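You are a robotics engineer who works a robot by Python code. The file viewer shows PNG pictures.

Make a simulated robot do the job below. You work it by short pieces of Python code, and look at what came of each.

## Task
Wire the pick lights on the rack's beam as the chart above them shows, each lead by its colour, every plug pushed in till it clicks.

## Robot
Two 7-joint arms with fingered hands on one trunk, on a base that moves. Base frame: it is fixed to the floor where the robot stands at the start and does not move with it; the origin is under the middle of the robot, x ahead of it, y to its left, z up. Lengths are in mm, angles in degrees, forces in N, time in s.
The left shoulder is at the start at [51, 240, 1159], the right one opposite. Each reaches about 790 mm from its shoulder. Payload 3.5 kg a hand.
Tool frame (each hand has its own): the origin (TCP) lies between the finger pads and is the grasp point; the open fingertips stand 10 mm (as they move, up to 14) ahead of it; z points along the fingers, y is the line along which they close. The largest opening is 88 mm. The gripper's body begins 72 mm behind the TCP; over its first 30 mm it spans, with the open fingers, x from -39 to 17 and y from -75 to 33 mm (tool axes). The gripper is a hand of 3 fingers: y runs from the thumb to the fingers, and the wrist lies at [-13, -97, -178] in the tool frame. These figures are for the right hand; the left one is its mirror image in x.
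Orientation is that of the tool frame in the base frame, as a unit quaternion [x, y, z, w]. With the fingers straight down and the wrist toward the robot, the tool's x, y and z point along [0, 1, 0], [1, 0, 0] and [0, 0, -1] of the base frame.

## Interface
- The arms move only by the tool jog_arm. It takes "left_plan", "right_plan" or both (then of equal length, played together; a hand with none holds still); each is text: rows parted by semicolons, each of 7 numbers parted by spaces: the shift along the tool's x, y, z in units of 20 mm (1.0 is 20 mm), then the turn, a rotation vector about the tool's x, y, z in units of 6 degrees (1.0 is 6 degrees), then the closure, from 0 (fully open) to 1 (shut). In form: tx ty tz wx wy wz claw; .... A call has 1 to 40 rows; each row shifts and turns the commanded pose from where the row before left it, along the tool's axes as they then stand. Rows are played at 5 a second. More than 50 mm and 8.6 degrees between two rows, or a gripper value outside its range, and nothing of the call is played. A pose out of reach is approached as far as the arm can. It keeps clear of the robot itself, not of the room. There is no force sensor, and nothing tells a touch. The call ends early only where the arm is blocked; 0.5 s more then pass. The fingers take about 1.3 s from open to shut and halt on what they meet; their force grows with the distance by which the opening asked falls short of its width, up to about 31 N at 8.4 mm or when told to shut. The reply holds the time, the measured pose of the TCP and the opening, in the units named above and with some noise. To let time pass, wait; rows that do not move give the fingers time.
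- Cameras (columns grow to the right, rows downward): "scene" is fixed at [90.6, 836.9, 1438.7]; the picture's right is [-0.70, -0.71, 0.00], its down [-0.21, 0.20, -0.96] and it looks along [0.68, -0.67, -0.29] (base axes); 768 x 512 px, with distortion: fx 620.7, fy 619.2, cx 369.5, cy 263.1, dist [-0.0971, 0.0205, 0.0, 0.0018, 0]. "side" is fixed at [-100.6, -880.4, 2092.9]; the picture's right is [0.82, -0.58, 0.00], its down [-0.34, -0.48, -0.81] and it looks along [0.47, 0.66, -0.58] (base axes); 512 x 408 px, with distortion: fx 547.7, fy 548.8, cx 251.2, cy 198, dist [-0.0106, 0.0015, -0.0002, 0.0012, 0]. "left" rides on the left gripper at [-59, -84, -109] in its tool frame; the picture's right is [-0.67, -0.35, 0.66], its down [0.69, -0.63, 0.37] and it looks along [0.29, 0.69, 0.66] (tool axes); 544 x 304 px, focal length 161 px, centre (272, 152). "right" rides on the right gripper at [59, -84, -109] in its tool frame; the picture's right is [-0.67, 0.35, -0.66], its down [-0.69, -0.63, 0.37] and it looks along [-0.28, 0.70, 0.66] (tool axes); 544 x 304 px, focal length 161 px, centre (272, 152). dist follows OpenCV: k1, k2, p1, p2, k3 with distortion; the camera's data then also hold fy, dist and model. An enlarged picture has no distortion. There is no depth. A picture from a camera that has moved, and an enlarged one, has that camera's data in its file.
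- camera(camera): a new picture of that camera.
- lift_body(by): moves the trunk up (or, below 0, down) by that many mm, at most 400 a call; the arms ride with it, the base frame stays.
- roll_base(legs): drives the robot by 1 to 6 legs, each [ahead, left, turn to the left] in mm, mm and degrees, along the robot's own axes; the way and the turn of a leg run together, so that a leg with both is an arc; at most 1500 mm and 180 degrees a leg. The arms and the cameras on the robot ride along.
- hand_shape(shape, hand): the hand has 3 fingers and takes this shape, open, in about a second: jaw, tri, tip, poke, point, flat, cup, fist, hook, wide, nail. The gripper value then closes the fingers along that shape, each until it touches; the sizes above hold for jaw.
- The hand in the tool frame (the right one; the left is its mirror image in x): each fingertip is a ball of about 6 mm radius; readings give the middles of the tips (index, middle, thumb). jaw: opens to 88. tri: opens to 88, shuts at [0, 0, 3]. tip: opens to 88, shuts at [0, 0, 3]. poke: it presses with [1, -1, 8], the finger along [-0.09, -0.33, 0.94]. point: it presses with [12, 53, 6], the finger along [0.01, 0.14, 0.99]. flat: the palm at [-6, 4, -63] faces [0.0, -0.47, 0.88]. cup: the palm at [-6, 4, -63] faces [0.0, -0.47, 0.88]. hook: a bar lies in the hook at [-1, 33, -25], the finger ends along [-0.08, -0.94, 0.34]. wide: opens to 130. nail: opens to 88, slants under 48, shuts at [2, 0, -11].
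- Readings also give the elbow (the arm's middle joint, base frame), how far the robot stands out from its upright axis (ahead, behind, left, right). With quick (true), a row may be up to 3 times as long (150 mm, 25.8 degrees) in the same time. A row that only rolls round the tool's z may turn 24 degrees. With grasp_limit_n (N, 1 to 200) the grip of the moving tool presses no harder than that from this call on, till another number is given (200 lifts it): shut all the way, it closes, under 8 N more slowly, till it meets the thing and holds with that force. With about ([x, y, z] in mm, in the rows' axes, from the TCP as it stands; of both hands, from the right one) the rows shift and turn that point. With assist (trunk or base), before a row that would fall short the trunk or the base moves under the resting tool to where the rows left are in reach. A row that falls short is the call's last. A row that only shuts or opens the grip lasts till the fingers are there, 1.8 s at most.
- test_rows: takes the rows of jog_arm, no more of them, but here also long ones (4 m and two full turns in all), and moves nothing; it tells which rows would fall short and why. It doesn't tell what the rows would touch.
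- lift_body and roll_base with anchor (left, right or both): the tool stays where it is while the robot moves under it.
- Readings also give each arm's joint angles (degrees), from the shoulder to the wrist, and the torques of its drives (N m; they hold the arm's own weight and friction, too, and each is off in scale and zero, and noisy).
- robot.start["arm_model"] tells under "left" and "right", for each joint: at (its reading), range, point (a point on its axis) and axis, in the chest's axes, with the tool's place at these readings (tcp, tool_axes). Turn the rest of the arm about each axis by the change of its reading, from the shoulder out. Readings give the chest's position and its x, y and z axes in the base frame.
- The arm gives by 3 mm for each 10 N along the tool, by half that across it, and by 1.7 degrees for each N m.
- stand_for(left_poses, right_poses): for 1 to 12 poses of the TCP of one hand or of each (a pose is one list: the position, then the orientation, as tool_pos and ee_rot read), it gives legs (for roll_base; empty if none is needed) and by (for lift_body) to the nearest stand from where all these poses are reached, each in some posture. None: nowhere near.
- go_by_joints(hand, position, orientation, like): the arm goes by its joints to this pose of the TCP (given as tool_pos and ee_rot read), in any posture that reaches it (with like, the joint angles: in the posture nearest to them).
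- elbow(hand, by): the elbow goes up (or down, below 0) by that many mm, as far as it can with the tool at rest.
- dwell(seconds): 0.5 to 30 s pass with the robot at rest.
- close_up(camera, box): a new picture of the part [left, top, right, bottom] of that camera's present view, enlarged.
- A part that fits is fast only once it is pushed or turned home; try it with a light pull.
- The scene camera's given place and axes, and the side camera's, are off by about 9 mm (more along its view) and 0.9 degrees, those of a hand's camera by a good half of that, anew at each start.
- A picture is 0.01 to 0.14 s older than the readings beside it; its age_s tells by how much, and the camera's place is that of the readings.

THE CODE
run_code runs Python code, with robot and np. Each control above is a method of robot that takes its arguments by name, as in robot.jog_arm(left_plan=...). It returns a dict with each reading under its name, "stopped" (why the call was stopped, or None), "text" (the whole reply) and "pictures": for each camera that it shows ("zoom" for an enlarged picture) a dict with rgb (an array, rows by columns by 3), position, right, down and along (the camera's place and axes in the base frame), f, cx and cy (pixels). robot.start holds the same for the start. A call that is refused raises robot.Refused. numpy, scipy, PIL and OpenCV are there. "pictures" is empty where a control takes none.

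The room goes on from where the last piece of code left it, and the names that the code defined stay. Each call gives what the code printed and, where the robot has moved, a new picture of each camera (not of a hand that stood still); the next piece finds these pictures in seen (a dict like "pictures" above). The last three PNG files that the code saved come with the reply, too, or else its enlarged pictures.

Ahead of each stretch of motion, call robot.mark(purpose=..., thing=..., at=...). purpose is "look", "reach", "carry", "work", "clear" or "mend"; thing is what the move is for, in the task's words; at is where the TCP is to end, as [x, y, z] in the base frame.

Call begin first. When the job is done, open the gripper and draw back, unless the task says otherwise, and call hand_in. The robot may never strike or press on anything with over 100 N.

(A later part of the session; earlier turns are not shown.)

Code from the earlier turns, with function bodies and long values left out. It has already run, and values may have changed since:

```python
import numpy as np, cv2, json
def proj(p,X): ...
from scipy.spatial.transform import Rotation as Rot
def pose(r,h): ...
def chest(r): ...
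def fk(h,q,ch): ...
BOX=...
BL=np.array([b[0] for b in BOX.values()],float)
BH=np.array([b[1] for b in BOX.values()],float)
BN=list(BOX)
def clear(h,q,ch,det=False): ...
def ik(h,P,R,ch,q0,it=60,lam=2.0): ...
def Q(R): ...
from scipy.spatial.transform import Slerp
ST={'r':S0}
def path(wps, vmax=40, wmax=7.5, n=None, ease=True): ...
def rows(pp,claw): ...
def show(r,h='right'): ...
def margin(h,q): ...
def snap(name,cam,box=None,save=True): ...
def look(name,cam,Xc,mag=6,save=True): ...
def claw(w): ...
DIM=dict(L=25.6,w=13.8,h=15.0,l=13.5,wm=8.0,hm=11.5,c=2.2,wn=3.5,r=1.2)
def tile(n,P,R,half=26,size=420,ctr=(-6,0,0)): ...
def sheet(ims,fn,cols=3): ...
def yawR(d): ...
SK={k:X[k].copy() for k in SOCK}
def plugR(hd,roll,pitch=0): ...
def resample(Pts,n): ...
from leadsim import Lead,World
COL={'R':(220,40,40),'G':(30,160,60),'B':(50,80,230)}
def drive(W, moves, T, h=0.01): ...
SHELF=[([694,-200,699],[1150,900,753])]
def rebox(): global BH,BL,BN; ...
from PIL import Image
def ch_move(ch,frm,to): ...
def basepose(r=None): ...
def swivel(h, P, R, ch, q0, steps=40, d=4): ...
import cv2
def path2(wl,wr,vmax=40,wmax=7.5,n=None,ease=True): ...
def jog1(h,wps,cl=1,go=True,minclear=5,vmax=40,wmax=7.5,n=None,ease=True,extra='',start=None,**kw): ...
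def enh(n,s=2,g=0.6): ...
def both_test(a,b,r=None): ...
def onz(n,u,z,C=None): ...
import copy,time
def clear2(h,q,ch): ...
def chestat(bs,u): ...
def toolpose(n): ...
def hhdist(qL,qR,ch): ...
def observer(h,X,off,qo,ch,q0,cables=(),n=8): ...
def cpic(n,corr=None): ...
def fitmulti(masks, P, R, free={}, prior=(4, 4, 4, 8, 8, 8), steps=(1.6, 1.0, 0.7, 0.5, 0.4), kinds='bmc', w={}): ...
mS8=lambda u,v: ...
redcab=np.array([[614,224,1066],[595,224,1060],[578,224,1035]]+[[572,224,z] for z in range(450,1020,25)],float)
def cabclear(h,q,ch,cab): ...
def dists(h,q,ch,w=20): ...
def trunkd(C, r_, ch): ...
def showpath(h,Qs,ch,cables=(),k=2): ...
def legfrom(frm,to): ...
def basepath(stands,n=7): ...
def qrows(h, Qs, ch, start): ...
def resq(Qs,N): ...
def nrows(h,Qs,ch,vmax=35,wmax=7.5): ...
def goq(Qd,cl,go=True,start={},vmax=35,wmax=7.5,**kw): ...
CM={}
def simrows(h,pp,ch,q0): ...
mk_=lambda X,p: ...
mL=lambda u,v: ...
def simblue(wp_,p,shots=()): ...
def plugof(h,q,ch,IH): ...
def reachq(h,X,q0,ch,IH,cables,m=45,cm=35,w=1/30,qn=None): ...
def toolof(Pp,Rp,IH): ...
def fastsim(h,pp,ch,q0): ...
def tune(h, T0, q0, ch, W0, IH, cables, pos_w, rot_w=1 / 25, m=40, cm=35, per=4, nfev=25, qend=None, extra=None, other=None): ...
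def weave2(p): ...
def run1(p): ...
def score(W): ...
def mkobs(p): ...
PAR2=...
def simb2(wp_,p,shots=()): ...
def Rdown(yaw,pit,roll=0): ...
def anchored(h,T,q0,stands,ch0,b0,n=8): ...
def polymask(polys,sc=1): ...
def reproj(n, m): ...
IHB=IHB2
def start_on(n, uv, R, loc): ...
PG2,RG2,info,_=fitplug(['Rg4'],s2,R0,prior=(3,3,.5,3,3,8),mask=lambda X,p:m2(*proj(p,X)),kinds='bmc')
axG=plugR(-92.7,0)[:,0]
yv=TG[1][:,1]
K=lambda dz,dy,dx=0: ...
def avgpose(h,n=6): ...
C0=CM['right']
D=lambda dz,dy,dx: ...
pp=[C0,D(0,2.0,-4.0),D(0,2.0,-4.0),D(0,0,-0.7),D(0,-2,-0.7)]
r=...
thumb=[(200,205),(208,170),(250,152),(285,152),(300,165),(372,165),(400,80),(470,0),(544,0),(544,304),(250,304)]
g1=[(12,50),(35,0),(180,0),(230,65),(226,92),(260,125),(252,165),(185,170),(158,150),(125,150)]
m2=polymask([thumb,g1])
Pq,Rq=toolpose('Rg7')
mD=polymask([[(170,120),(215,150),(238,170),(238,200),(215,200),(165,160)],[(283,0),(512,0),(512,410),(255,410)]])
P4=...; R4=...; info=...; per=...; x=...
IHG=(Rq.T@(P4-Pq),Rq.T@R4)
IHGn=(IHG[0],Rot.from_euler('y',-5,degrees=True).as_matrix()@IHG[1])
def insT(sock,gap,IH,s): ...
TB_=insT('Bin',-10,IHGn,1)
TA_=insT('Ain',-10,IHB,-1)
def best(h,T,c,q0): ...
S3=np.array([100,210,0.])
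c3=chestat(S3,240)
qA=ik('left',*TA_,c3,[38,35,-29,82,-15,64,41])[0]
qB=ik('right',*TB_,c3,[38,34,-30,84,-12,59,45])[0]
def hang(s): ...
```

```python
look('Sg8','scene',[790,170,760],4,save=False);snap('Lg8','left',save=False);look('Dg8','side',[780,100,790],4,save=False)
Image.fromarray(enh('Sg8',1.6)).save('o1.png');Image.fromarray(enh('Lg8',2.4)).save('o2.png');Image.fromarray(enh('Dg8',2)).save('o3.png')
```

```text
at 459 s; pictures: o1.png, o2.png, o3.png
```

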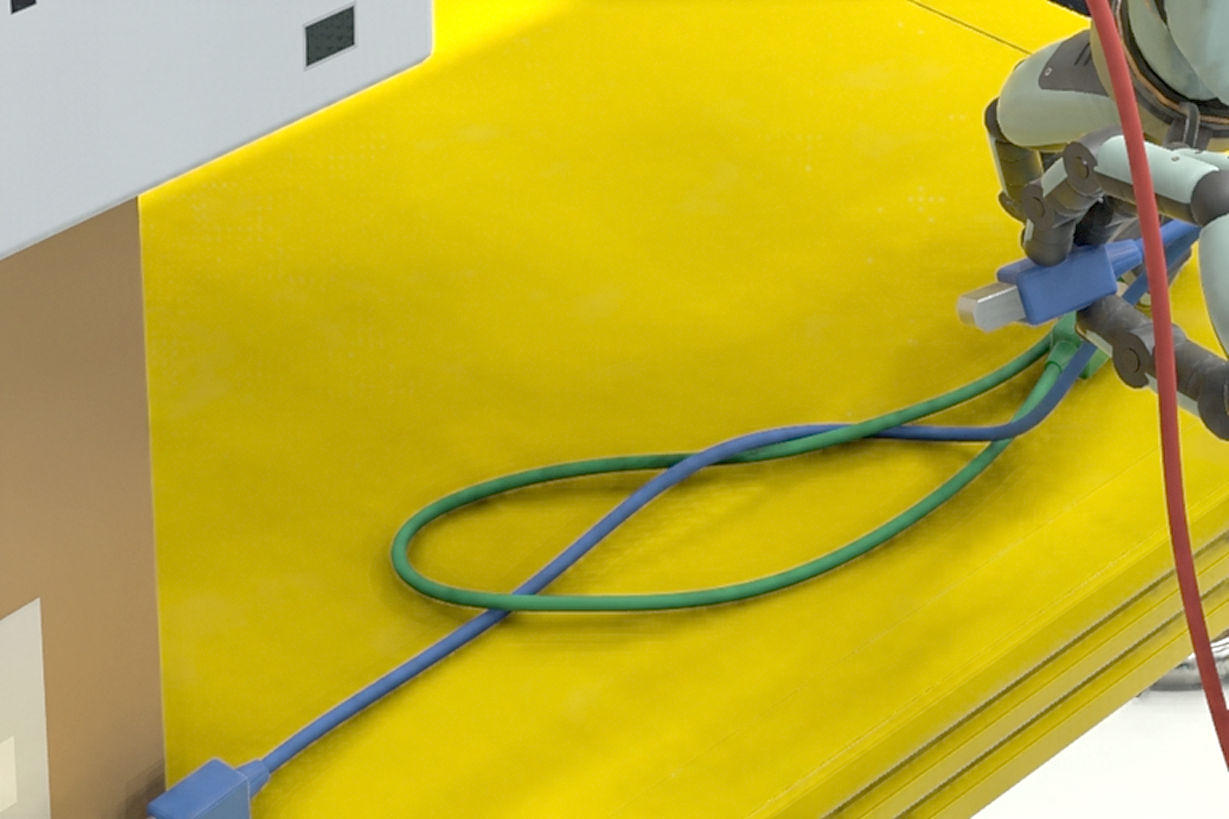

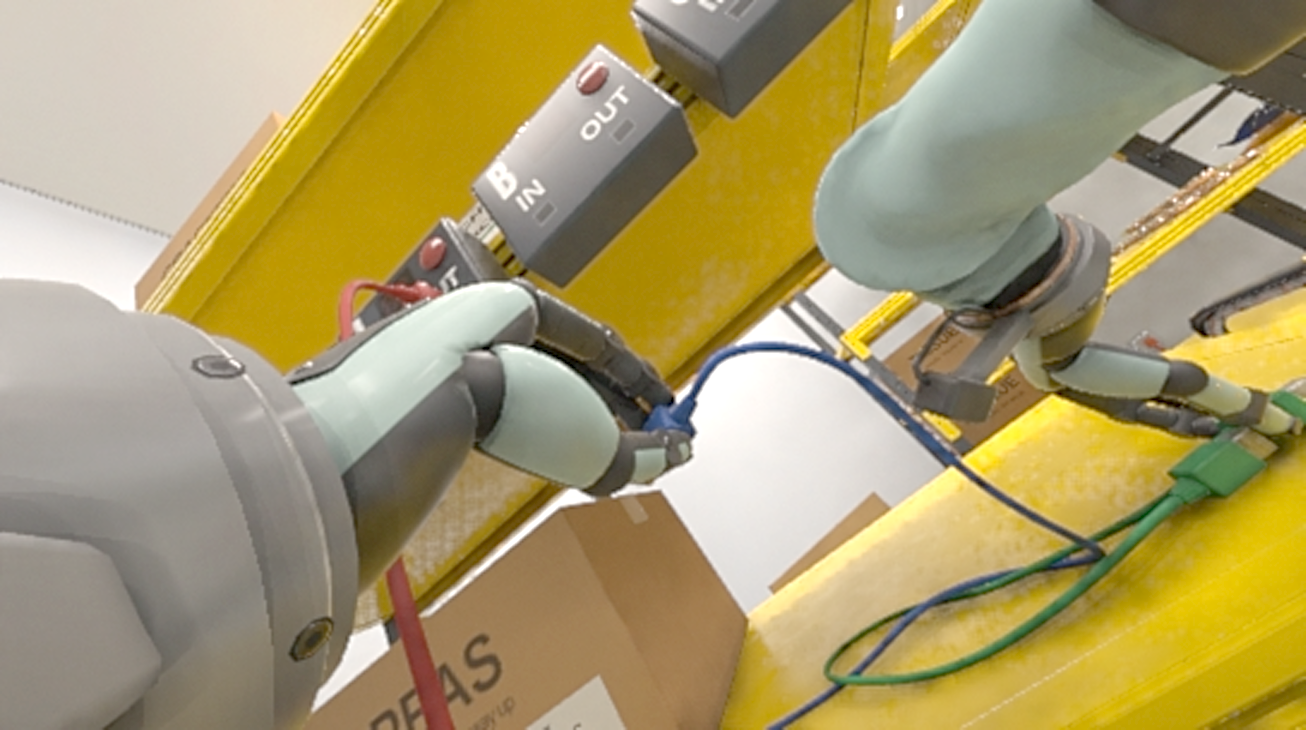

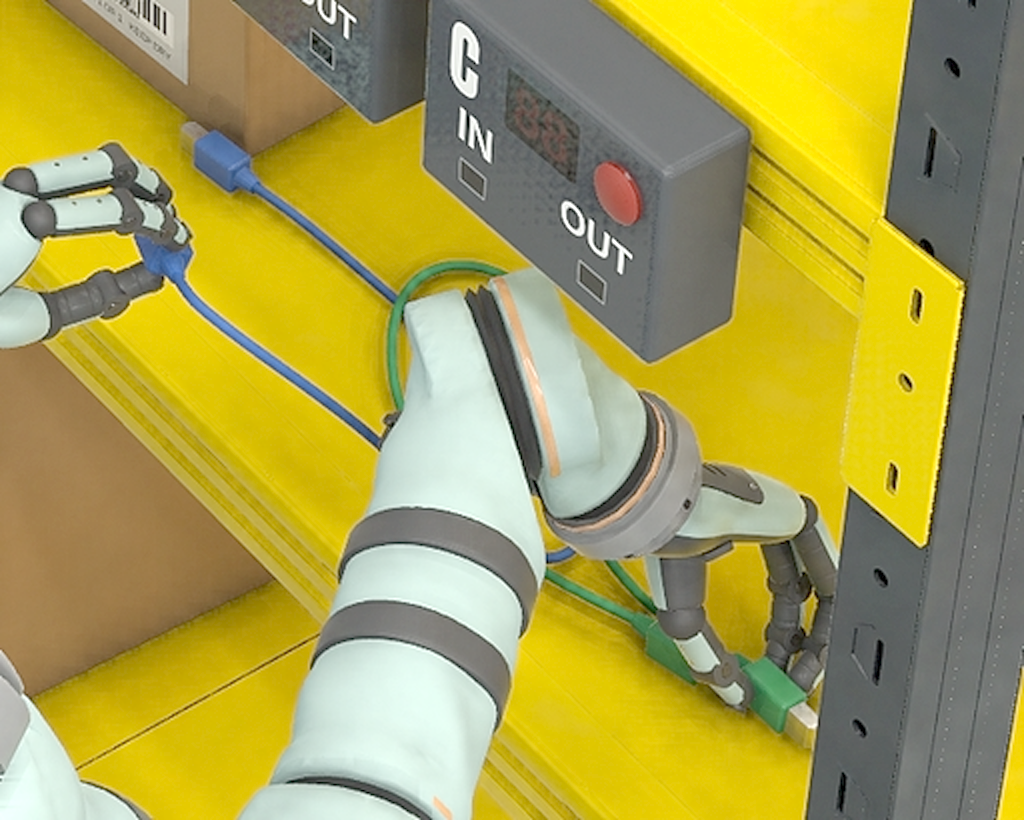

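```python
sc_=2/1.6
gpx=[(1055,370),(1020,425),(960,480),(880,535),(780,580),(660,602),(520,602),(440,592),(400,555),(420,515),(500,485),(600,466),(720,457),(820,441),(900,418),(980,387),(1045,345)]
bpx=[(1010,432),(940,434),(870,431),(800,431),(740,443),(680,470),(610,520),(520,595),(430,655),(340,712),(268,766)]
Gobs=np.array([onz('Sg8',np.array(u)*sc_,757) for u in gpx]);Bobs=np.array([onz('Sg8',np.array(u)*sc_,758) for u in bpx]);print(Gobs[:,:2].round().tolist());print(Bobs[:,:2].round().tolist())
Pt,Rt=pose(ST['r'],'left');Pb,Rb=Pt+Rt@IHB[0],Rt@IHB[1];Pt,Rt=pose(ST['r'],'right');Pg,Rg=Pt+Rt@IHG[0],Rt@IHG[1]
def straighten(l,al):
    D=l.D/np.linalg.norm(l.D,axis=1)[:,None]
    for i in range(l.nb-1):
        a=np.cross(D[i+1],D[i]);s=np.linalg.norm(a);ang=np.arctan2(s,D[i+1]@D[i]);G=Rot.from_rotvec(a/max(s,1e-9)*ang*al).as_matrix();l.rest[i]=l.R[i].T@G@l.R[i+1]
def mk3(p,red=True):
    Gc=np.vstack([[765,4,760.5],Gobs[1:],Pg-Rg[:,0]*35.5]).astype(float);Gc[1:-1,2]=756
    nk=Pb-Rb[:,0]*35.5;Bc=np.vstack([nk,nk-Rb[:,0]*25,[635,70,895],[670,48,850],[715,48,800],[755,62,768],Bobs[1:]]).astype(float);Bc[6:,2]=756;Bc[-1,2]=760.5
    X=[(Gobs[13]*.6+Gobs[14]*.4,'G'),(Gobs[12],'B'),(Gobs[6],'G')];Gc=resample(Gc,24)[0];Bc=resample(Bc,24)[0]
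    for x,top in X:
        for C,k in((Gc,'G'),(Bc,'B')):
            wgt=np.exp(-(np.linalg.norm(C[:,:2]-x[:2],axis=1)/18)**2)*(C[:,2]<765);C[:,2]+=(wgt*1.5).clip(0,1)*((762.5 if k==top else 755.2)-C[:,2])
    L=[Lead(Gc,plugR(-85,0),Rg.copy(),EI=p['EI'],mp=p['mp']),Lead(Bc,Rb.copy(),plugR(105,0),EI=p['EI'],mp=p['mp'])]
    if red:
        Rc=resample(np.array([[614.9,223.6,1066],[590,223.6,1058],[575,223.6,1030],[572,223.6,950],[572,223.6,540.]]),24)[0];L.append(Lead(Rc,plugR(0,90),plugR(0,0,-90),EI=p['EI'],mp=p['mp']))
    for l in L[:2]:straighten(l,p['al'])
    W=World(L,SHELF,mu=p['mu'],muc=p['muc']);h={(1,0):(Pb,Rb),(0,1):(Pg,Rg)}
    if red:h[(2,0)]=(SK['Aout'],plugR(0,90))
    drive(W,h,.3);return W
def view3(W,txt=''):
    im=np.full((470,640,3),245,np.uint8);S=[]
    fr=lambda p:(int(190-(p[1]-200)*.6),int(20+(1090-p[2])*.6));sd=lambda p:(int(480+(p[0]-620)*.6),int(20+(1090-p[2])*.6))
    cv2.line(im,fr([0,480,753]),fr([0,-100,753]),(200,180,0),1);cv2.line(im,sd([694,0,753]),sd([880,0,753]),(200,180,0),2)
    for f,key in ((fr,lambda a:-a[0]),(sd,lambda a:-a[1])):
        S=[]
        for l,c in zip(W.L,'GBR'):
            N=l.N*1e3
            for i in range(l.nb):
                for k in range(4):
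                    a,b=N[i]+(N[i+1]-N[i])*k/4,N[i]+(N[i+1]-N[i])*(k+1)/4;S.append((key((a+b)/2)*(1 if f is fr else -1),a,b,c,8 if (i==0 and k<3) or (i==l.nb-1 and k>0) else 3))
        for z,a,b,c,t in sorted(S,key=lambda s:s[0]):cv2.line(im,f(a),f(b),COL[c],t,cv2.LINE_AA)
    cv2.putText(im,txt,(4,14),0,0.45,(0,0,0));cv2.rectangle(im,(0,0),(639,469),(0,0,0));return im
def run3(seq,p,shots):
    W=mk3(p);out=[];fm=0
    for i,(mv,T) in enumerate(seq):
        fm=max(fm,drive(W,{{'B':(1,0),'G':(0,1)}[k]:v for k,v in mv.items()},T))
        if i in shots:out.append(view3(W,f"{i} mu {p['mu']} F {fm:.2f}"))
    return W,out
seqA=[({'G':([770,-72,790],plugR(-90,0))},.4),({'G':([600,-70,830],plugR(-80,20)),'B':([550,175,915],Rb)},1.4),({'G':([500,0,830],plugR(-95,20)),'B':([500,210,915],plugR(50,-80))},1.5),
 ({'B':([520,300,1000],plugR(15,-90))},1.2),({'B':([615,287,1066],plugR(0,-90))},1.),({'G':([500,110,1040],plugR(-10,80))},2.),({'G':([615,138,1066],plugR(0,90))},1.),({},2.)]
ims=[];t0=time.time()
for p in PAR2[:2]:
    W,o=run3(seqA,p,(2,4,7));ims+=o
sheet(ims,'o1.png',3);print(time.time()-t0)
```

```text
[[767.0, -2.0], [756.0, 28.0], [750.0, 63.0], [749.0, 100.0], [755.0, 137.0], [772.0, 169.0], [800.0, 197.0], [820.0, 210.0], [841.0, 207.0], [852.0, 190.0], [846.0, 163.0], [832.0, 135.0], [809.0, 106.0], [793.0, 78.0], [784.0, 52.0], [778.0, 22.0], [778.0, -11.0]]
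[[754.0, 35.0], [769.0, 51.0], [785.0, 65.0], [800.0, 80.0], [809.0, 97.0], [812.0, 120.0], [809.0, 153.0], [802.0, 196.0], [800.0, 232.0], [799.0, 266.0], [796.0, 294.0]]
27.204102277755737
at 459 s; pictures: o1.png
```

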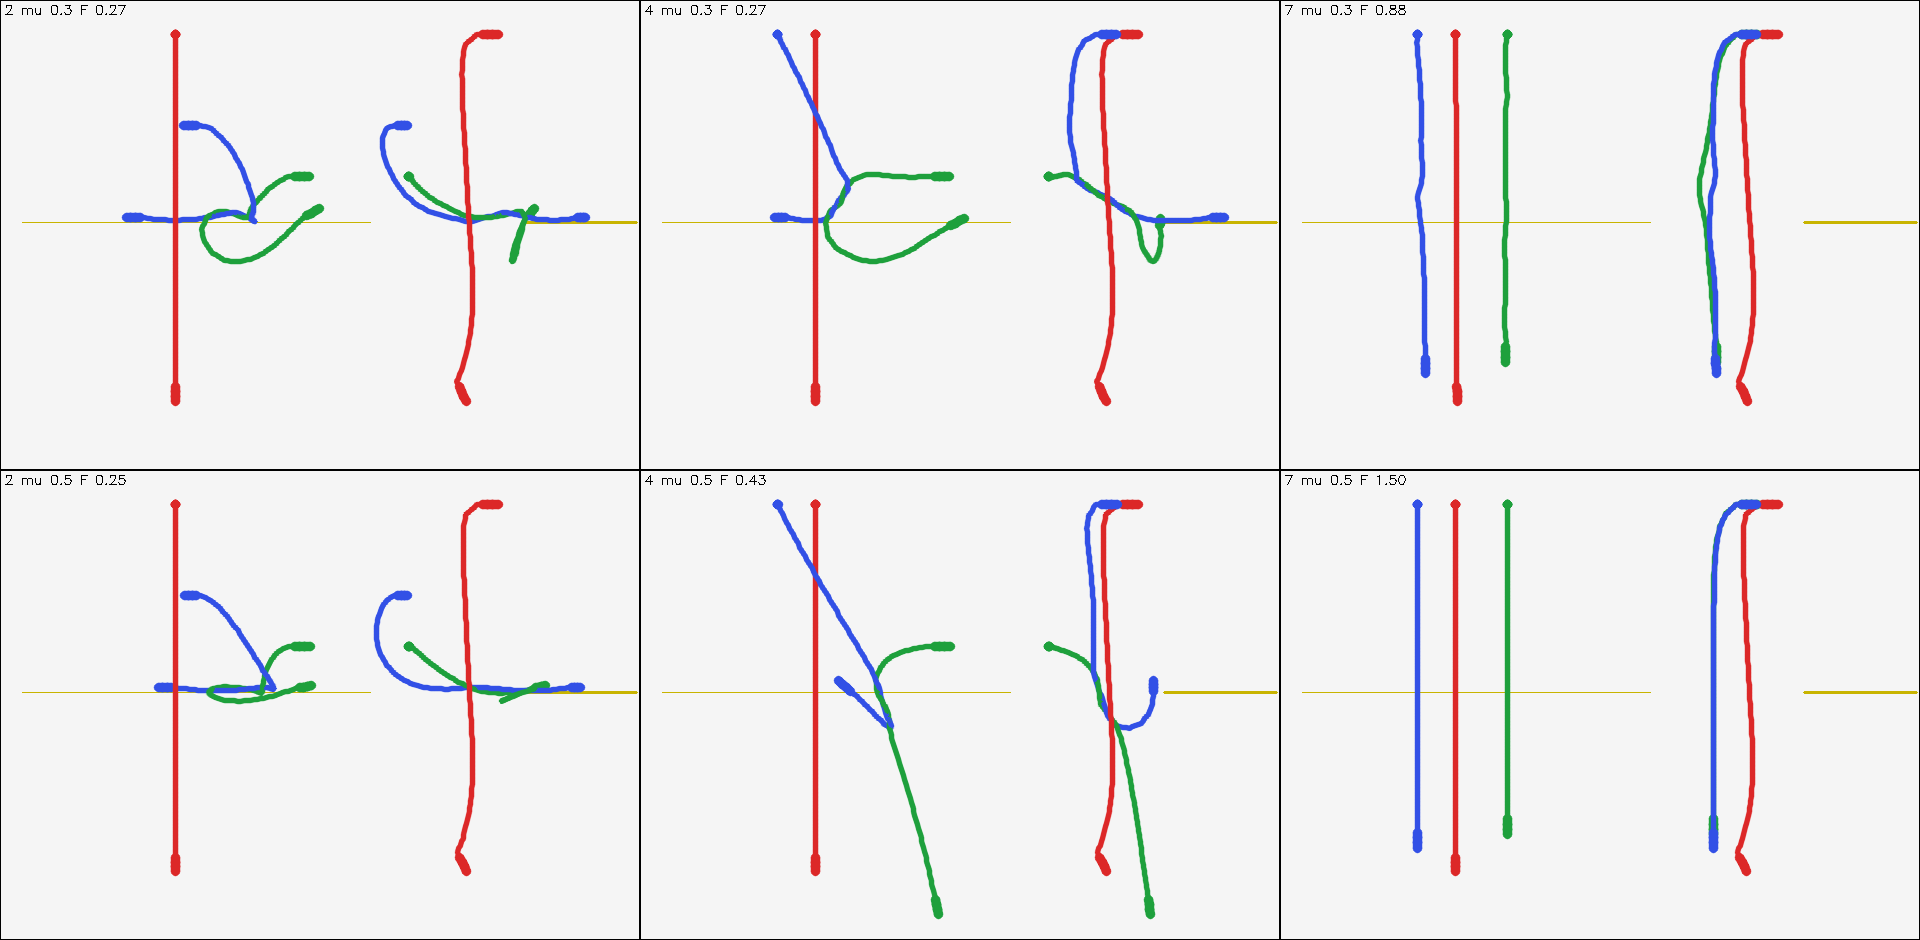

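```python
r=ST['r'];ch=chest(r);qL=np.array(r['left_joint angles']);qR=np.array(r['right_joint angles']);b0=basepose()
TR=CM['right'];TL=CM['left'];Py=lambda a:Rot.from_euler('y',a,degrees=True).as_matrix()
WR=[TR,(TR[0]+[-3,-3,14],TR[1]),(np.array([735,-70,795.]),Py(-14)@TR[1]),(np.array([615,-75,850.]),yawR(20)@Py(-38)@TR[1])]
WL=[TL,(np.array([545,160,925.]),Rdown(-22,16,0))]
a,b=path2(WL,WR,24,6);both_test(a,b);QR=simrows('right',b,ch,qR);QLs=simrows('left',a,ch,qL)
showpath('right',QR,ch,[redcab],2);showpath('left',QLs,ch,[redcab],4)
for bb in basepath([b0,S3],6):
    c=ch_move(ch,b0,bb);print(bb.round(),fk('left',QLs[-1],c)[0].round(),round(cabclear('left',QLs[-1],c,redcab)),clear('left',QLs[-1],c,True),fk('right',QR[-1],c)[0].round(),round(cabclear('right',QR[-1],c,redcab)))
TAp=insT('Ain',22,IHB,-1);TBp=insT('Bin',22,IHGn,1)
Ts=fk('left',QLs[-1],c)[:2];sl=Slerp([0,1],Rot.from_matrix([Ts[1],TAp[1]]))
pp=path([Ts,(np.array([505,275,985.]),sl(.55).as_matrix()),(TAp[0]+[-40,5,-8],TAp[1]),TAp],24,6);Q2=simrows('left',pp,c,QLs[-1]);showpath('left',Q2,c,[redcab],2);print([round(hhdist(q,QR[-1],c)) for q in Q2],fk('left',Q2[-1],c)[2][3])
Tm=(np.array([520,90,1040.]),yawR(-10)@TBp[1]);qm=ik('right',*Tm,c,qB)[0];showpath('right',np.linspace(QR[-1],qm,7),c,[redcab],1);print([round(hhdist(Q2[-1],q,c)) for q in np.linspace(QR[-1],qm,7)])
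```

```text
10 rows; room (43, 19, 'shelf', 'R', 0) hand-hand 113 margin 13 qL [ 25.  41. -67. 118.  70.  52. -73.] qR [ -4.  35. -36. 131. -28. -77.  79.]
   [ 34  12 -14  78  11 -98  61] [780. -53. 763.] z [-0.  -0.4 -0.9] room -4 body 169 [190]
   [  31   12  -14   86   10 -100   62] [772. -59. 783.] z [ 0.  -0.4 -0.9] room 16 body 158 [188]
   [ 20  15 -20 102   0 -97  68] [730. -70. 797.] z [ 0.2 -0.4 -0.9] room 27 body 118 [177]
   [ 10  22 -26 116  -7 -90  70] [688. -73. 816.] z [ 0.4 -0.3 -0.9] room 48 body 106 [189]
   [  1  30 -32 127 -19 -81  75] [642. -75. 837.] z [ 0.6 -0.2 -0.8] room 82 body 83 [219]
   [ -4  35 -36 131 -28 -77  79] [615. -75. 850.] z [ 0.7 -0.1 -0.7] room 95 body 63 [240]
   [ 29  25 -60 106  88  55 -94] [632. 152. 915.] z [ 0.9 -0.1 -0.4] room 76 body 100 [39]
   [ 27  31 -63 111  83  53 -87] [599. 155. 919.] z [ 0.9 -0.2 -0.3] room 87 body 96 [37]
   [ 25  39 -66 116  73  52 -76] [557. 159. 924.] z [ 0.9 -0.3 -0.3] room 89 body 89 [49]
[163.  48.  15.] [545. 160. 925.] 54 (83, 5, 'sign') [615. -75. 850.] 240
[147.  79.  12.] [534. 171. 925.] 51 (58, 5, 'sign') [592. -68. 850.] 235
[133. 111.   9.] [524. 182. 925.] 48 (37, 5, 'sign') [569. -59. 850.] 231
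[120. 143.   6.] [515. 194. 925.] 48 (21, 5, 'sign') [547. -49. 850.] 229
[109. 176.   3.] [506. 206. 925.] 51 (16, 5, 'sign') [525. -38. 850.] 227
[100. 210.   0.] [498. 219. 925.] 56 (22, 5, 'sign') [504. -26. 850.] 226
   [ 25  41 -67 118  70  52 -73] [498. 219. 925.] z [ 0.8 -0.6 -0.3] room 22 body 87 [56]
   [ 29  48 -69 119  64  54 -60] [499. 239. 942.] z [ 0.7 -0.7 -0.2] room 53 body 105 [58]
   [ 36  57 -72 117  50  60 -37] [503. 268. 974.] z [ 0.6 -0.8 -0.1] room 55 body 143 [66]
   [ 44  62 -73 113  40  67 -21] [ 516.  287. 1013.] z [ 0.5 -0.9 -0. ] room 70 body 169 [73]
   [ 52  62 -74 104  31  75  -6] [ 549.  300. 1052.] z [ 0.3 -0.9  0. ] room 83 body 216 [68]
   [ 57  58 -74  95  29  78   0] [ 587.  297. 1063.] z [ 0.3 -1.   0.1] room 45 body 256 [61]
[139, 150, 171, 197, 220, 240, 259, 278, 294, 303, 308, 310] [ 372.61  648.04 1071.73]
   [ -4  35 -36 131 -28 -77  79] [504. -26. 850.] z [ 0.6 -0.3 -0.7] room 185 body 63 [226]
   [ -2  36 -33 128 -25 -56  72] [530.  20. 847.] z [ 0.6 -0.1 -0.8] room 169 body 88 [182]
   [  1  36 -31 125 -22 -35  65] [545.  62. 860.] z [ 0.7  0.2 -0.7] room 155 body 109 [142]
   [  3  37 -28 122 -18 -14  58] [549.  94. 890.] z [ 0.7  0.4 -0.6] room 130 body 129 [111]
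   [  5  38 -26 119 -15   7  51] [546. 112. 932.] z [ 0.6  0.7 -0.4] room 107 body 150 [95]
   [  8  38 -23 115 -12  27  44] [535. 111. 985.] z [ 0.5  0.8 -0.2] room 100 body 166 [101]
   [ 10  39 -21 112  -8  48  37] [ 520.   90. 1040.] z [0.4 0.9 0.1] room 111 body 174 [132]
[310, 299, 281, 255, 243, 252, 284]
at 459 s; pictures: none, as the robot has not moved
```

```python
S3=np.array([105,172,0.])
WR=[TR,(TR[0]+[-3,-3,14],TR[1]),(np.array([735,-70,795.]),Py(-14)@TR[1]),(np.array([645,-80,845.]),yawR(15)@Py(-34)@TR[1])]
a,b=path2(WL,WR,20,5.5);w,hh=both_test(a,b)
robot.mark(purpose='carry',thing="green lead's plug to B IN and blue lead's plug to A IN",at=[float(v) for v in TB_[0]])
L=dict(left_plan=rows(a,1),right_plan=rows(b,1));t=robot.test_rows(**L)['text']
if 'fall short' not in t and w>30 and hh>50:
    r=robot.jog_arm(**L);show(r,'left');show(r,'right');CM['left']=a[-1];CM['right']=b[-1];print(r['left_fingertips'],r['right_fingertips'])
    look('Rg9','right',pose(r,'right')[0],5,save=False);look('Lg9','left',pose(r,'left')[0],5,save=False);Image.fromarray(np.hstack([enh('Lg9',1.4),enh('Rg9',1.4)])).save('o1.png')
    ch=chest(r);qL=np.array(r['left_joint angles']);qR=np.array(r['right_joint angles']);b0=basepose()
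    for bb in basepath([b0,S3],6):
        c=ch_move(ch,b0,bb);print(bb.round(),fk('left',qL,c)[0].round(),round(cabclear('left',qL,c,redcab)),clear('left',qL,c,True),fk('right',qR,c)[0].round())
else:print(t)
```

```text
10 rows; room (43, 19, 'shelf', 'R', 0) hand-hand 113 margin 16 qL [ 25.  41. -67. 118.  70.  52. -73.] qR [  1.  31. -32. 128. -20. -82.  75.]
t 461.6 stopped None | left [543.7 161.7 926.2] open 12.0 q [24.8, 41.8, -67.4, 118.7, 70.6, 52.8, -72.9] elbow [207.1, 485.9, 933.5] clear (81, 5, 'sign')
t 461.6 stopped None | right [645.9 -78.7 846.3] open 15.6 q [1.5, 30.6, -32.0, 127.8, -18.7, -83.5, 74.8] elbow [309.3, -306.4, 890.7] clear (92, 19, 'post')
[[-6.3, 12.5, 2.1], [9.2, 12.3, 2.9], [-0.7, -10.0, 1.2]] [[5.1, 11.6, 2.5], [-8.5, 13.0, 1.8], [0.3, -9.1, 2.1]]
[163.  48.  15.] [541. 162. 929.] 54 (81, 5, 'sign') [644. -79. 848.]
[149.  71.  12.] [533. 165. 929.] 56 (63, 5, 'sign') [623. -81. 848.]
[136.  96.   9.] [524. 169. 929.] 58 (48, 5, 'sign') [601. -81. 848.]
[124. 120.   6.] [516. 174. 929.] 60 (37, 5, 'sign') [580. -80. 848.]
[114. 146.   3.] [508. 179. 929.] 63 (31, 5, 'sign') [558. -79. 848.]
[105. 172.   0.] [500. 184. 929.] 66 (32, 5, 'sign') [537. -76. 848.]
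at 462 s; pictures: scene, right, left, side, o1.png
```

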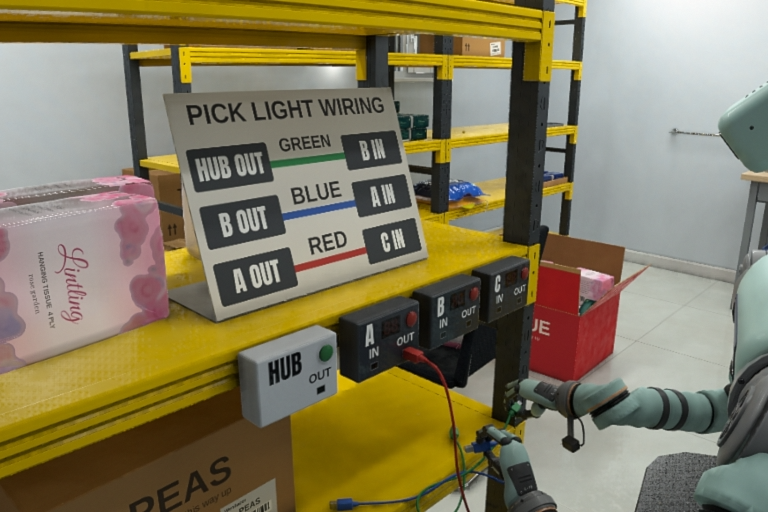

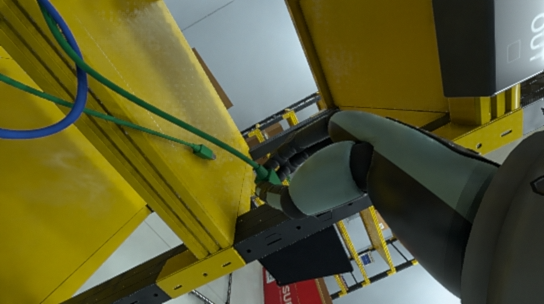

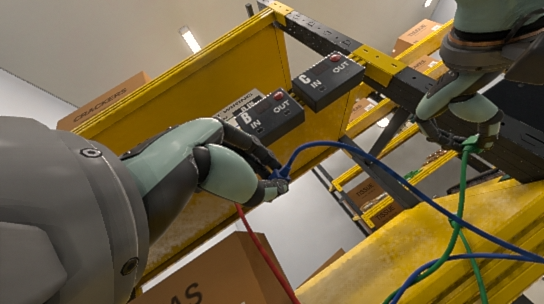

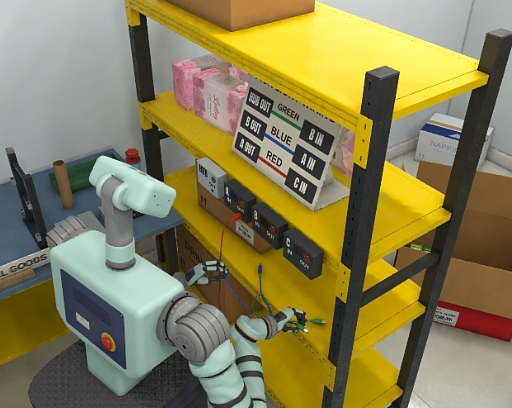

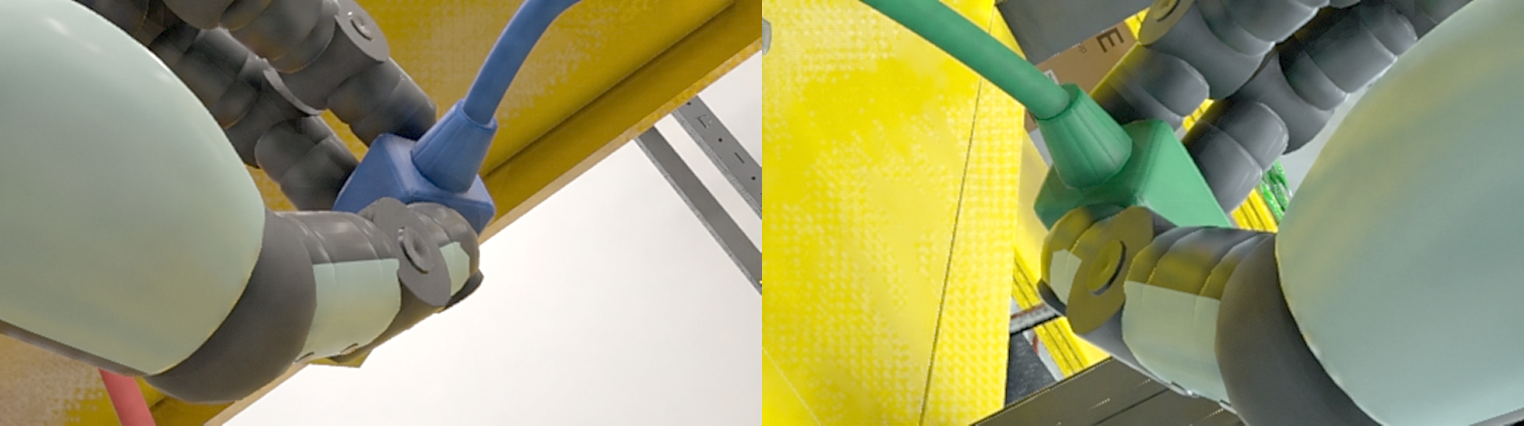

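```python
look('Dsg','side',[170,640,840],5,save=False);im=enh('Dsg',2)
p=cpic('Dsg');B_=np.array(BL[BN.index('sign')]),np.array(BH[BN.index('sign')])
for z in (B_[0][2],B_[1][2]):
    pts=[proj(p,[x,y,z])*2 for x,y in ((0,610),(200,610),(200,680),(0,680))]
    cv2.polylines(im,[np.array(pts,np.int32)],False,(255,0,0),1)
Image.fromarray(im).save('o1.png')
```

```text
at 462 s; pictures: o1.png
```

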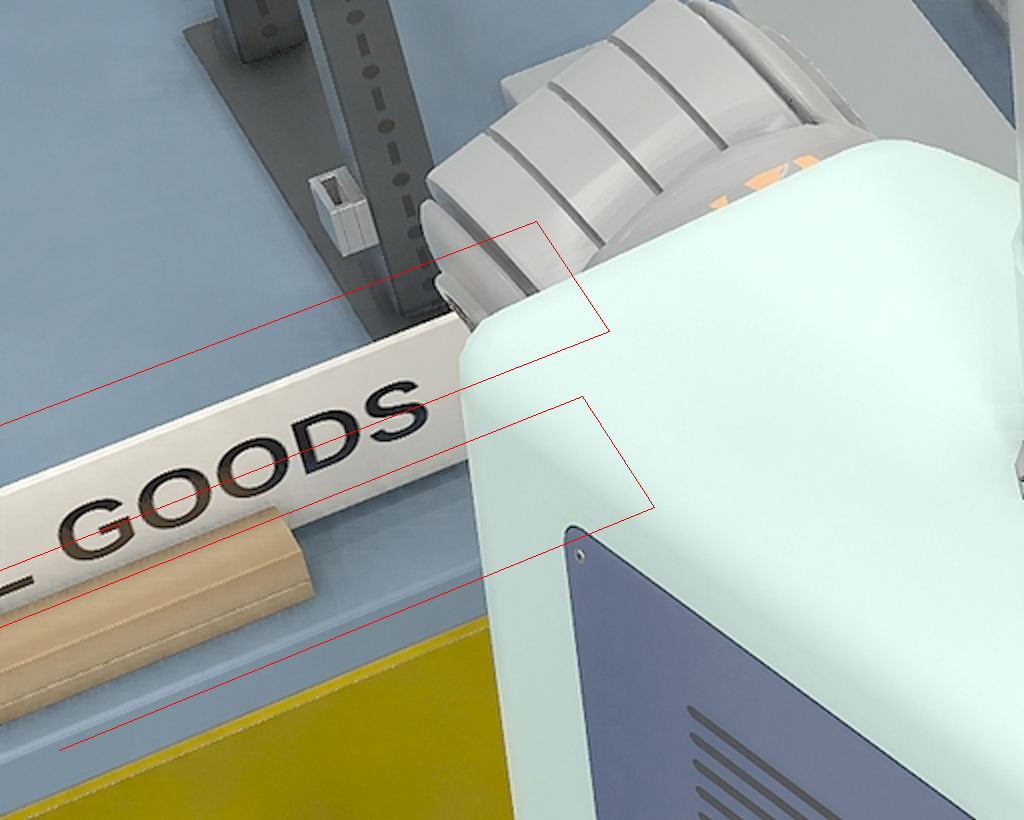

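```python
BOX['sign']=([-200,645,800],[165,685,875]);rebox()
r=robot.roll_base(legs=[legfrom(b0,S3)]);show(r,'left');show(r,'right');print(basepose())
ch=chest(r);qL=np.array(r['left_joint angles']);qR=np.array(r['right_joint angles']);Ts=pose(r,'left')
TAp=insT('Ain',34,IHB,-1);sl=Slerp([0,1],Rot.from_matrix([Ts[1],TAp[1]]))
WL=[(np.array([503,262,980.]),sl(.5).as_matrix()),(TAp[0]+[-40,5,-10],sl(.95).as_matrix()),TAp]
pp=path([Ts]+WL,24,6);Q2=simrows('left',pp,ch,qL);showpath('left',Q2,ch,[redcab],2)
if min(dists('left',q,ch,12)[2].min() for q in Q2)>30 and min(cabclear('left',q,ch,redcab) for q in Q2)>35:
    r=jog1('left',WL,cl=1,vmax=24,wmax=6,minclear=25);CM['left']=TAp
```

```text
t 463.5 stopped None | left [501.  182.3 925.6] open 12.0 q [24.8, 41.8, -67.4, 118.6, 70.6, 52.8, -72.9] elbow [263.0, 581.3, 935.3] clear (70, 5, 'bars')
t 463.5 stopped None | right [538.1 -78.3 845.5] open 14.2 q [1.6, 30.6, -32.2, 127.6, -19.0, -83.5, 74.9] elbow [152.7, -210.7, 891.8] clear (165, 19, 'lights')
[105.9 168.2   0.4]
   [ 25  42 -67 118  71  53 -73] [501. 182. 926.] z [ 0.8 -0.6 -0.3] room 70 body 88 [66]
   [ 28  49 -69 119  64  54 -61] [501. 207. 938.] z [ 0.7 -0.7 -0.2] room 82 body 102 [56]
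   [ 33  59 -71 119  51  60 -41] [502. 245. 963.] z [ 0.6 -0.8 -0.2] room 63 body 134 [57]
   [ 38  66 -72 117  40  67 -25] [506. 273. 995.] z [ 0.5 -0.9 -0.1] room 61 body 151 [68]
   [ 45  69 -72 111  33  74 -11] [ 526.  295. 1036.] z [ 0.4 -0.9 -0. ] room 72 body 188 [74]
   [ 51  66 -72 102  27  80  -2] [ 557.  299. 1059.] z [ 0.3 -1.   0. ] room 74 body 230 [65]
   [ 55  63 -73  96  26  82   2] [ 584.  295. 1064.] z [ 0.3 -1.   0.1] room 48 body 256 [59]
12 rows; room (52, 14, 'lights', 12) margin 25 q [ 55.  63. -73.  96.  26.  82.   2.]
t 466.6 stopped None | left [ 583.7  296.1 1066. ] open 13.2 q [53.9, 63.4, -71.4, 96.3, 25.6, 81.4, 2.2] elbow [350.4, 633.1, 1081.6] clear (52, 14, 'lights')
   err [-0.24  1.15  2.55] [-0.04 -0.32 -0.05] [[-4.8, 11.9, 2.7], [9.2, 12.3, 2.9], [-0.7, -10.0, 1.2]]
at 467 s; pictures: scene, right, left, side
```

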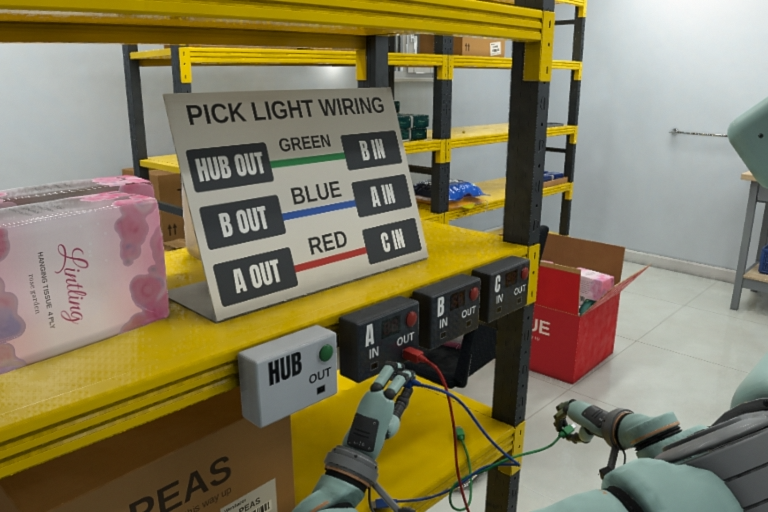

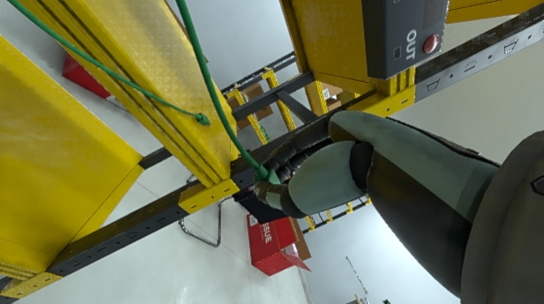

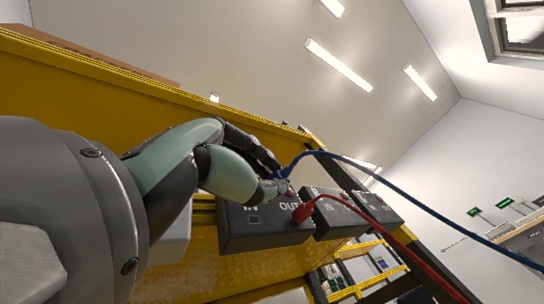

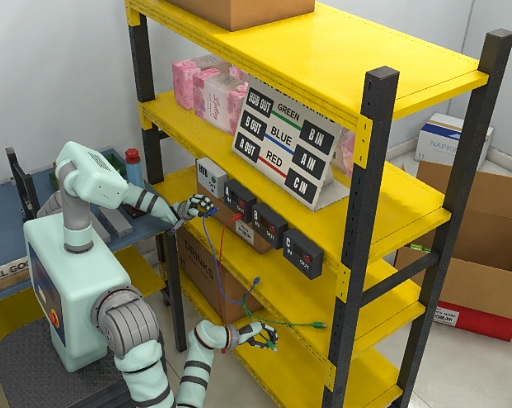

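```python
r=ST['r'];ch=chest(r);qL=np.array(r['left_joint angles']);qR=np.array(r['right_joint angles'])
TBp=insT('Bin',34,IHGn,1);S=swivel('right',*TBp,ch,[38,34,-30,84,-12,59,45],8,5);S.sort(key=lambda q:q[1]);print([q.round().tolist() for q in S[::4]])
Tm=(np.array([528,85,1045.]),yawR(-6)@TBp[1]);qm=ik('right',*Tm,ch,[20,36,-25,105,-10,50,40])[0];showpath('right',np.linspace(qR,qm,7),ch,[redcab],1);print([round(hhdist(qL,q,ch)) for q in np.linspace(qR,qm,7)])
if min(dists('right',q,ch)[2].min() for q in np.linspace(qR,qm,9))>70:
    r=robot.go_by_joints(hand='right',position=Tm[0].tolist(),orientation=Q(Tm[1]),like=qm.tolist());show(r,'right');print(r['right_fingertips'],r['left_fingertips'],pose(r,'left')[0],chest(r)[0]-ch[0])
    look('Rg10','right',pose(r,'right')[0],5,save=False);look('Lg10','left',pose(r,'left')[0],5,save=False);Image.fromarray(np.hstack([enh('Lg10',1.4),enh('Rg10',1.4)])).save('o1.png')
```

```text
[[26.0, 19.0, -17.0, 96.0, -39.0, 52.0, 64.0], [28.0, 26.0, -24.0, 97.0, -24.0, 49.0, 54.0], [31.0, 32.0, -31.0, 97.0, -10.0, 49.0, 44.0], [35.0, 38.0, -38.0, 97.0, 3.0, 50.0, 33.0], [40.0, 43.0, -47.0, 97.0, 15.0, 53.0, 22.0]]
   [  2  31 -32 128 -19 -84  75] [537. -77. 848.] z [ 0.5 -0.4 -0.8] room 145 body 84 [225]
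   [  4  32 -31 125 -18 -62  69] [566. -24. 851.] z [ 0.6 -0.1 -0.8] room 143 body 101 [211]
   [  6  33 -30 122 -16 -40  63] [582.  26. 870.] z [ 0.7  0.2 -0.7] room 126 body 118 [179]
   [  8  34 -29 119 -14 -18  57] [583.  66. 903.] z [ 0.7  0.4 -0.6] room 100 body 133 [141]
   [ 11  35 -27 116 -13   3  51] [573.  92. 946.] z [ 0.6  0.7 -0.4] room 78 body 148 [114]
   [ 13  36 -26 113 -11  25  45] [553.  99. 995.] z [ 0.5  0.8 -0.2] room 80 body 164 [111]
   [ 15  37 -25 110 -10  47  39] [ 528.   85. 1045.] z [0.4 0.9 0.1] room 102 body 178 [135]
[331, 315, 304, 275, 257, 261, 286]
t 473.3 stopped None | right [ 528.2   85.4 1045.4] open 13.9 q [15.3, 37.2, -25.3, 111.2, -9.3, 46.0, 39.1] elbow [231.0, -238.1, 917.7] clear (114, 19, 'lights')
[[5.4, 11.3, 3.1], [-9.3, 12.9, 3.1], [0.9, -8.9, 1.2]] [[-4.8, 11.9, 2.7], [9.4, 11.9, 2.6], [-0.7, -10.0, 1.2]] [ 584.6  294.7 1066.2] [ 0.5 -0.3  0.3]
at 474 s; pictures: scene, right, side, o1.png
```

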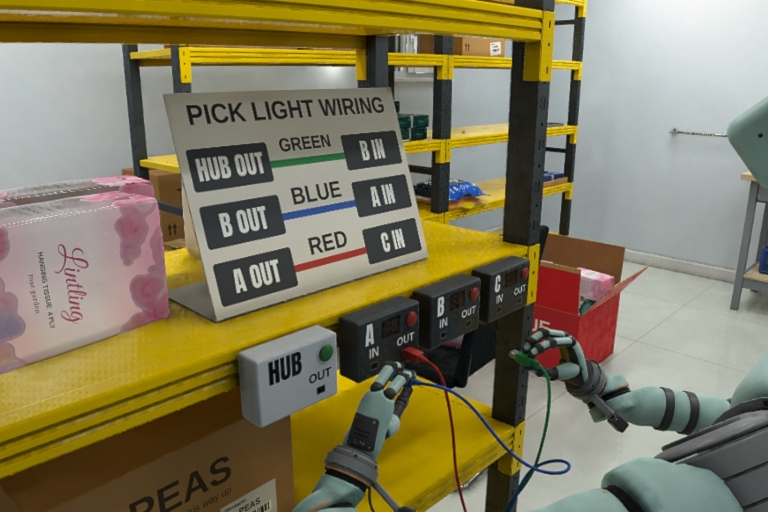

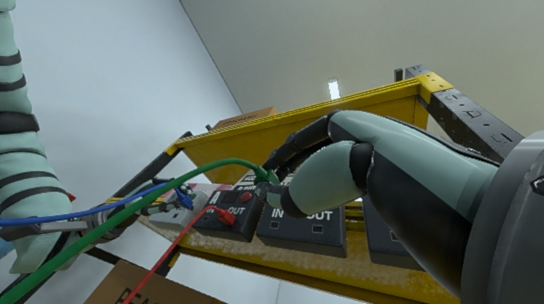

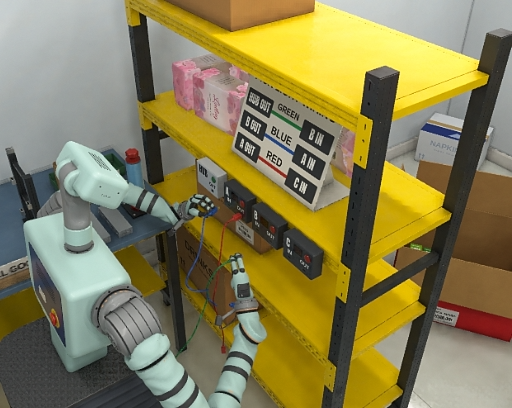

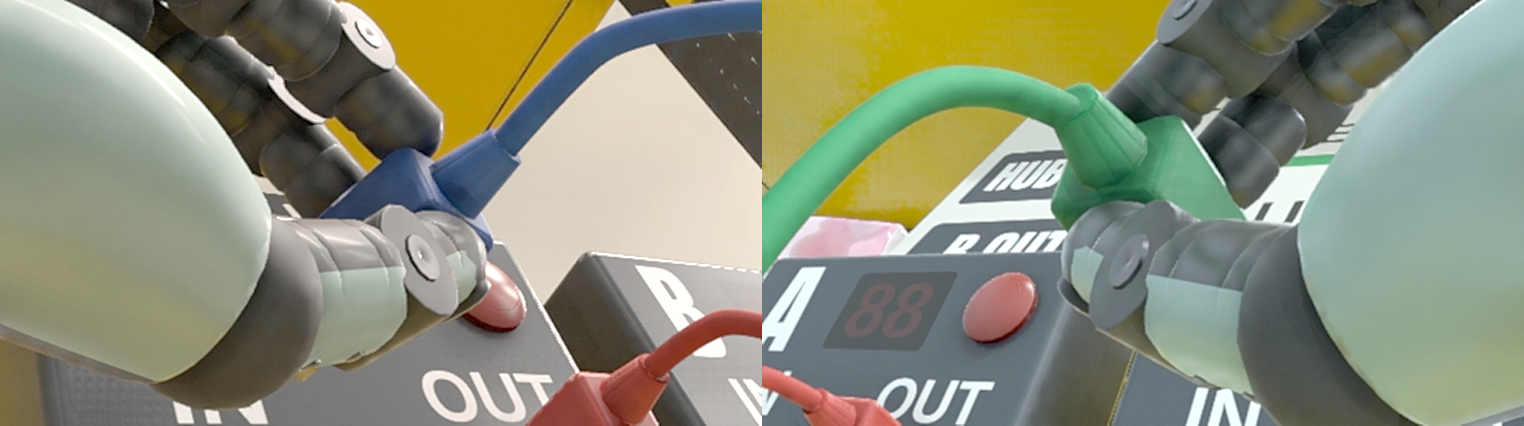

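```python
PL,RL=toolpose('Lg10');look('Ra1','right',PL+[20,0,0],6,save=False);look('Da1','side',PL,6,save=False);look('Dt1','side',[540,200,780],2.2,save=False);look('St1','scene',[540,200,950],2.5,save=False);look('La1','left',PL,5,save=False);look('Sa1','scene',PL,6,save=False)
Image.fromarray(np.hstack([enh('Ra1',1.6),enh('Da1',2)[170:656,200:800]])).save('o1.png');Image.fromarray(enh('Dt1',2.5)).save('o2.png');Image.fromarray(enh('St1',1.6)).save('o3.png')
```

```text
at 479 s; pictures: o1.png, o2.png, o3.png
```

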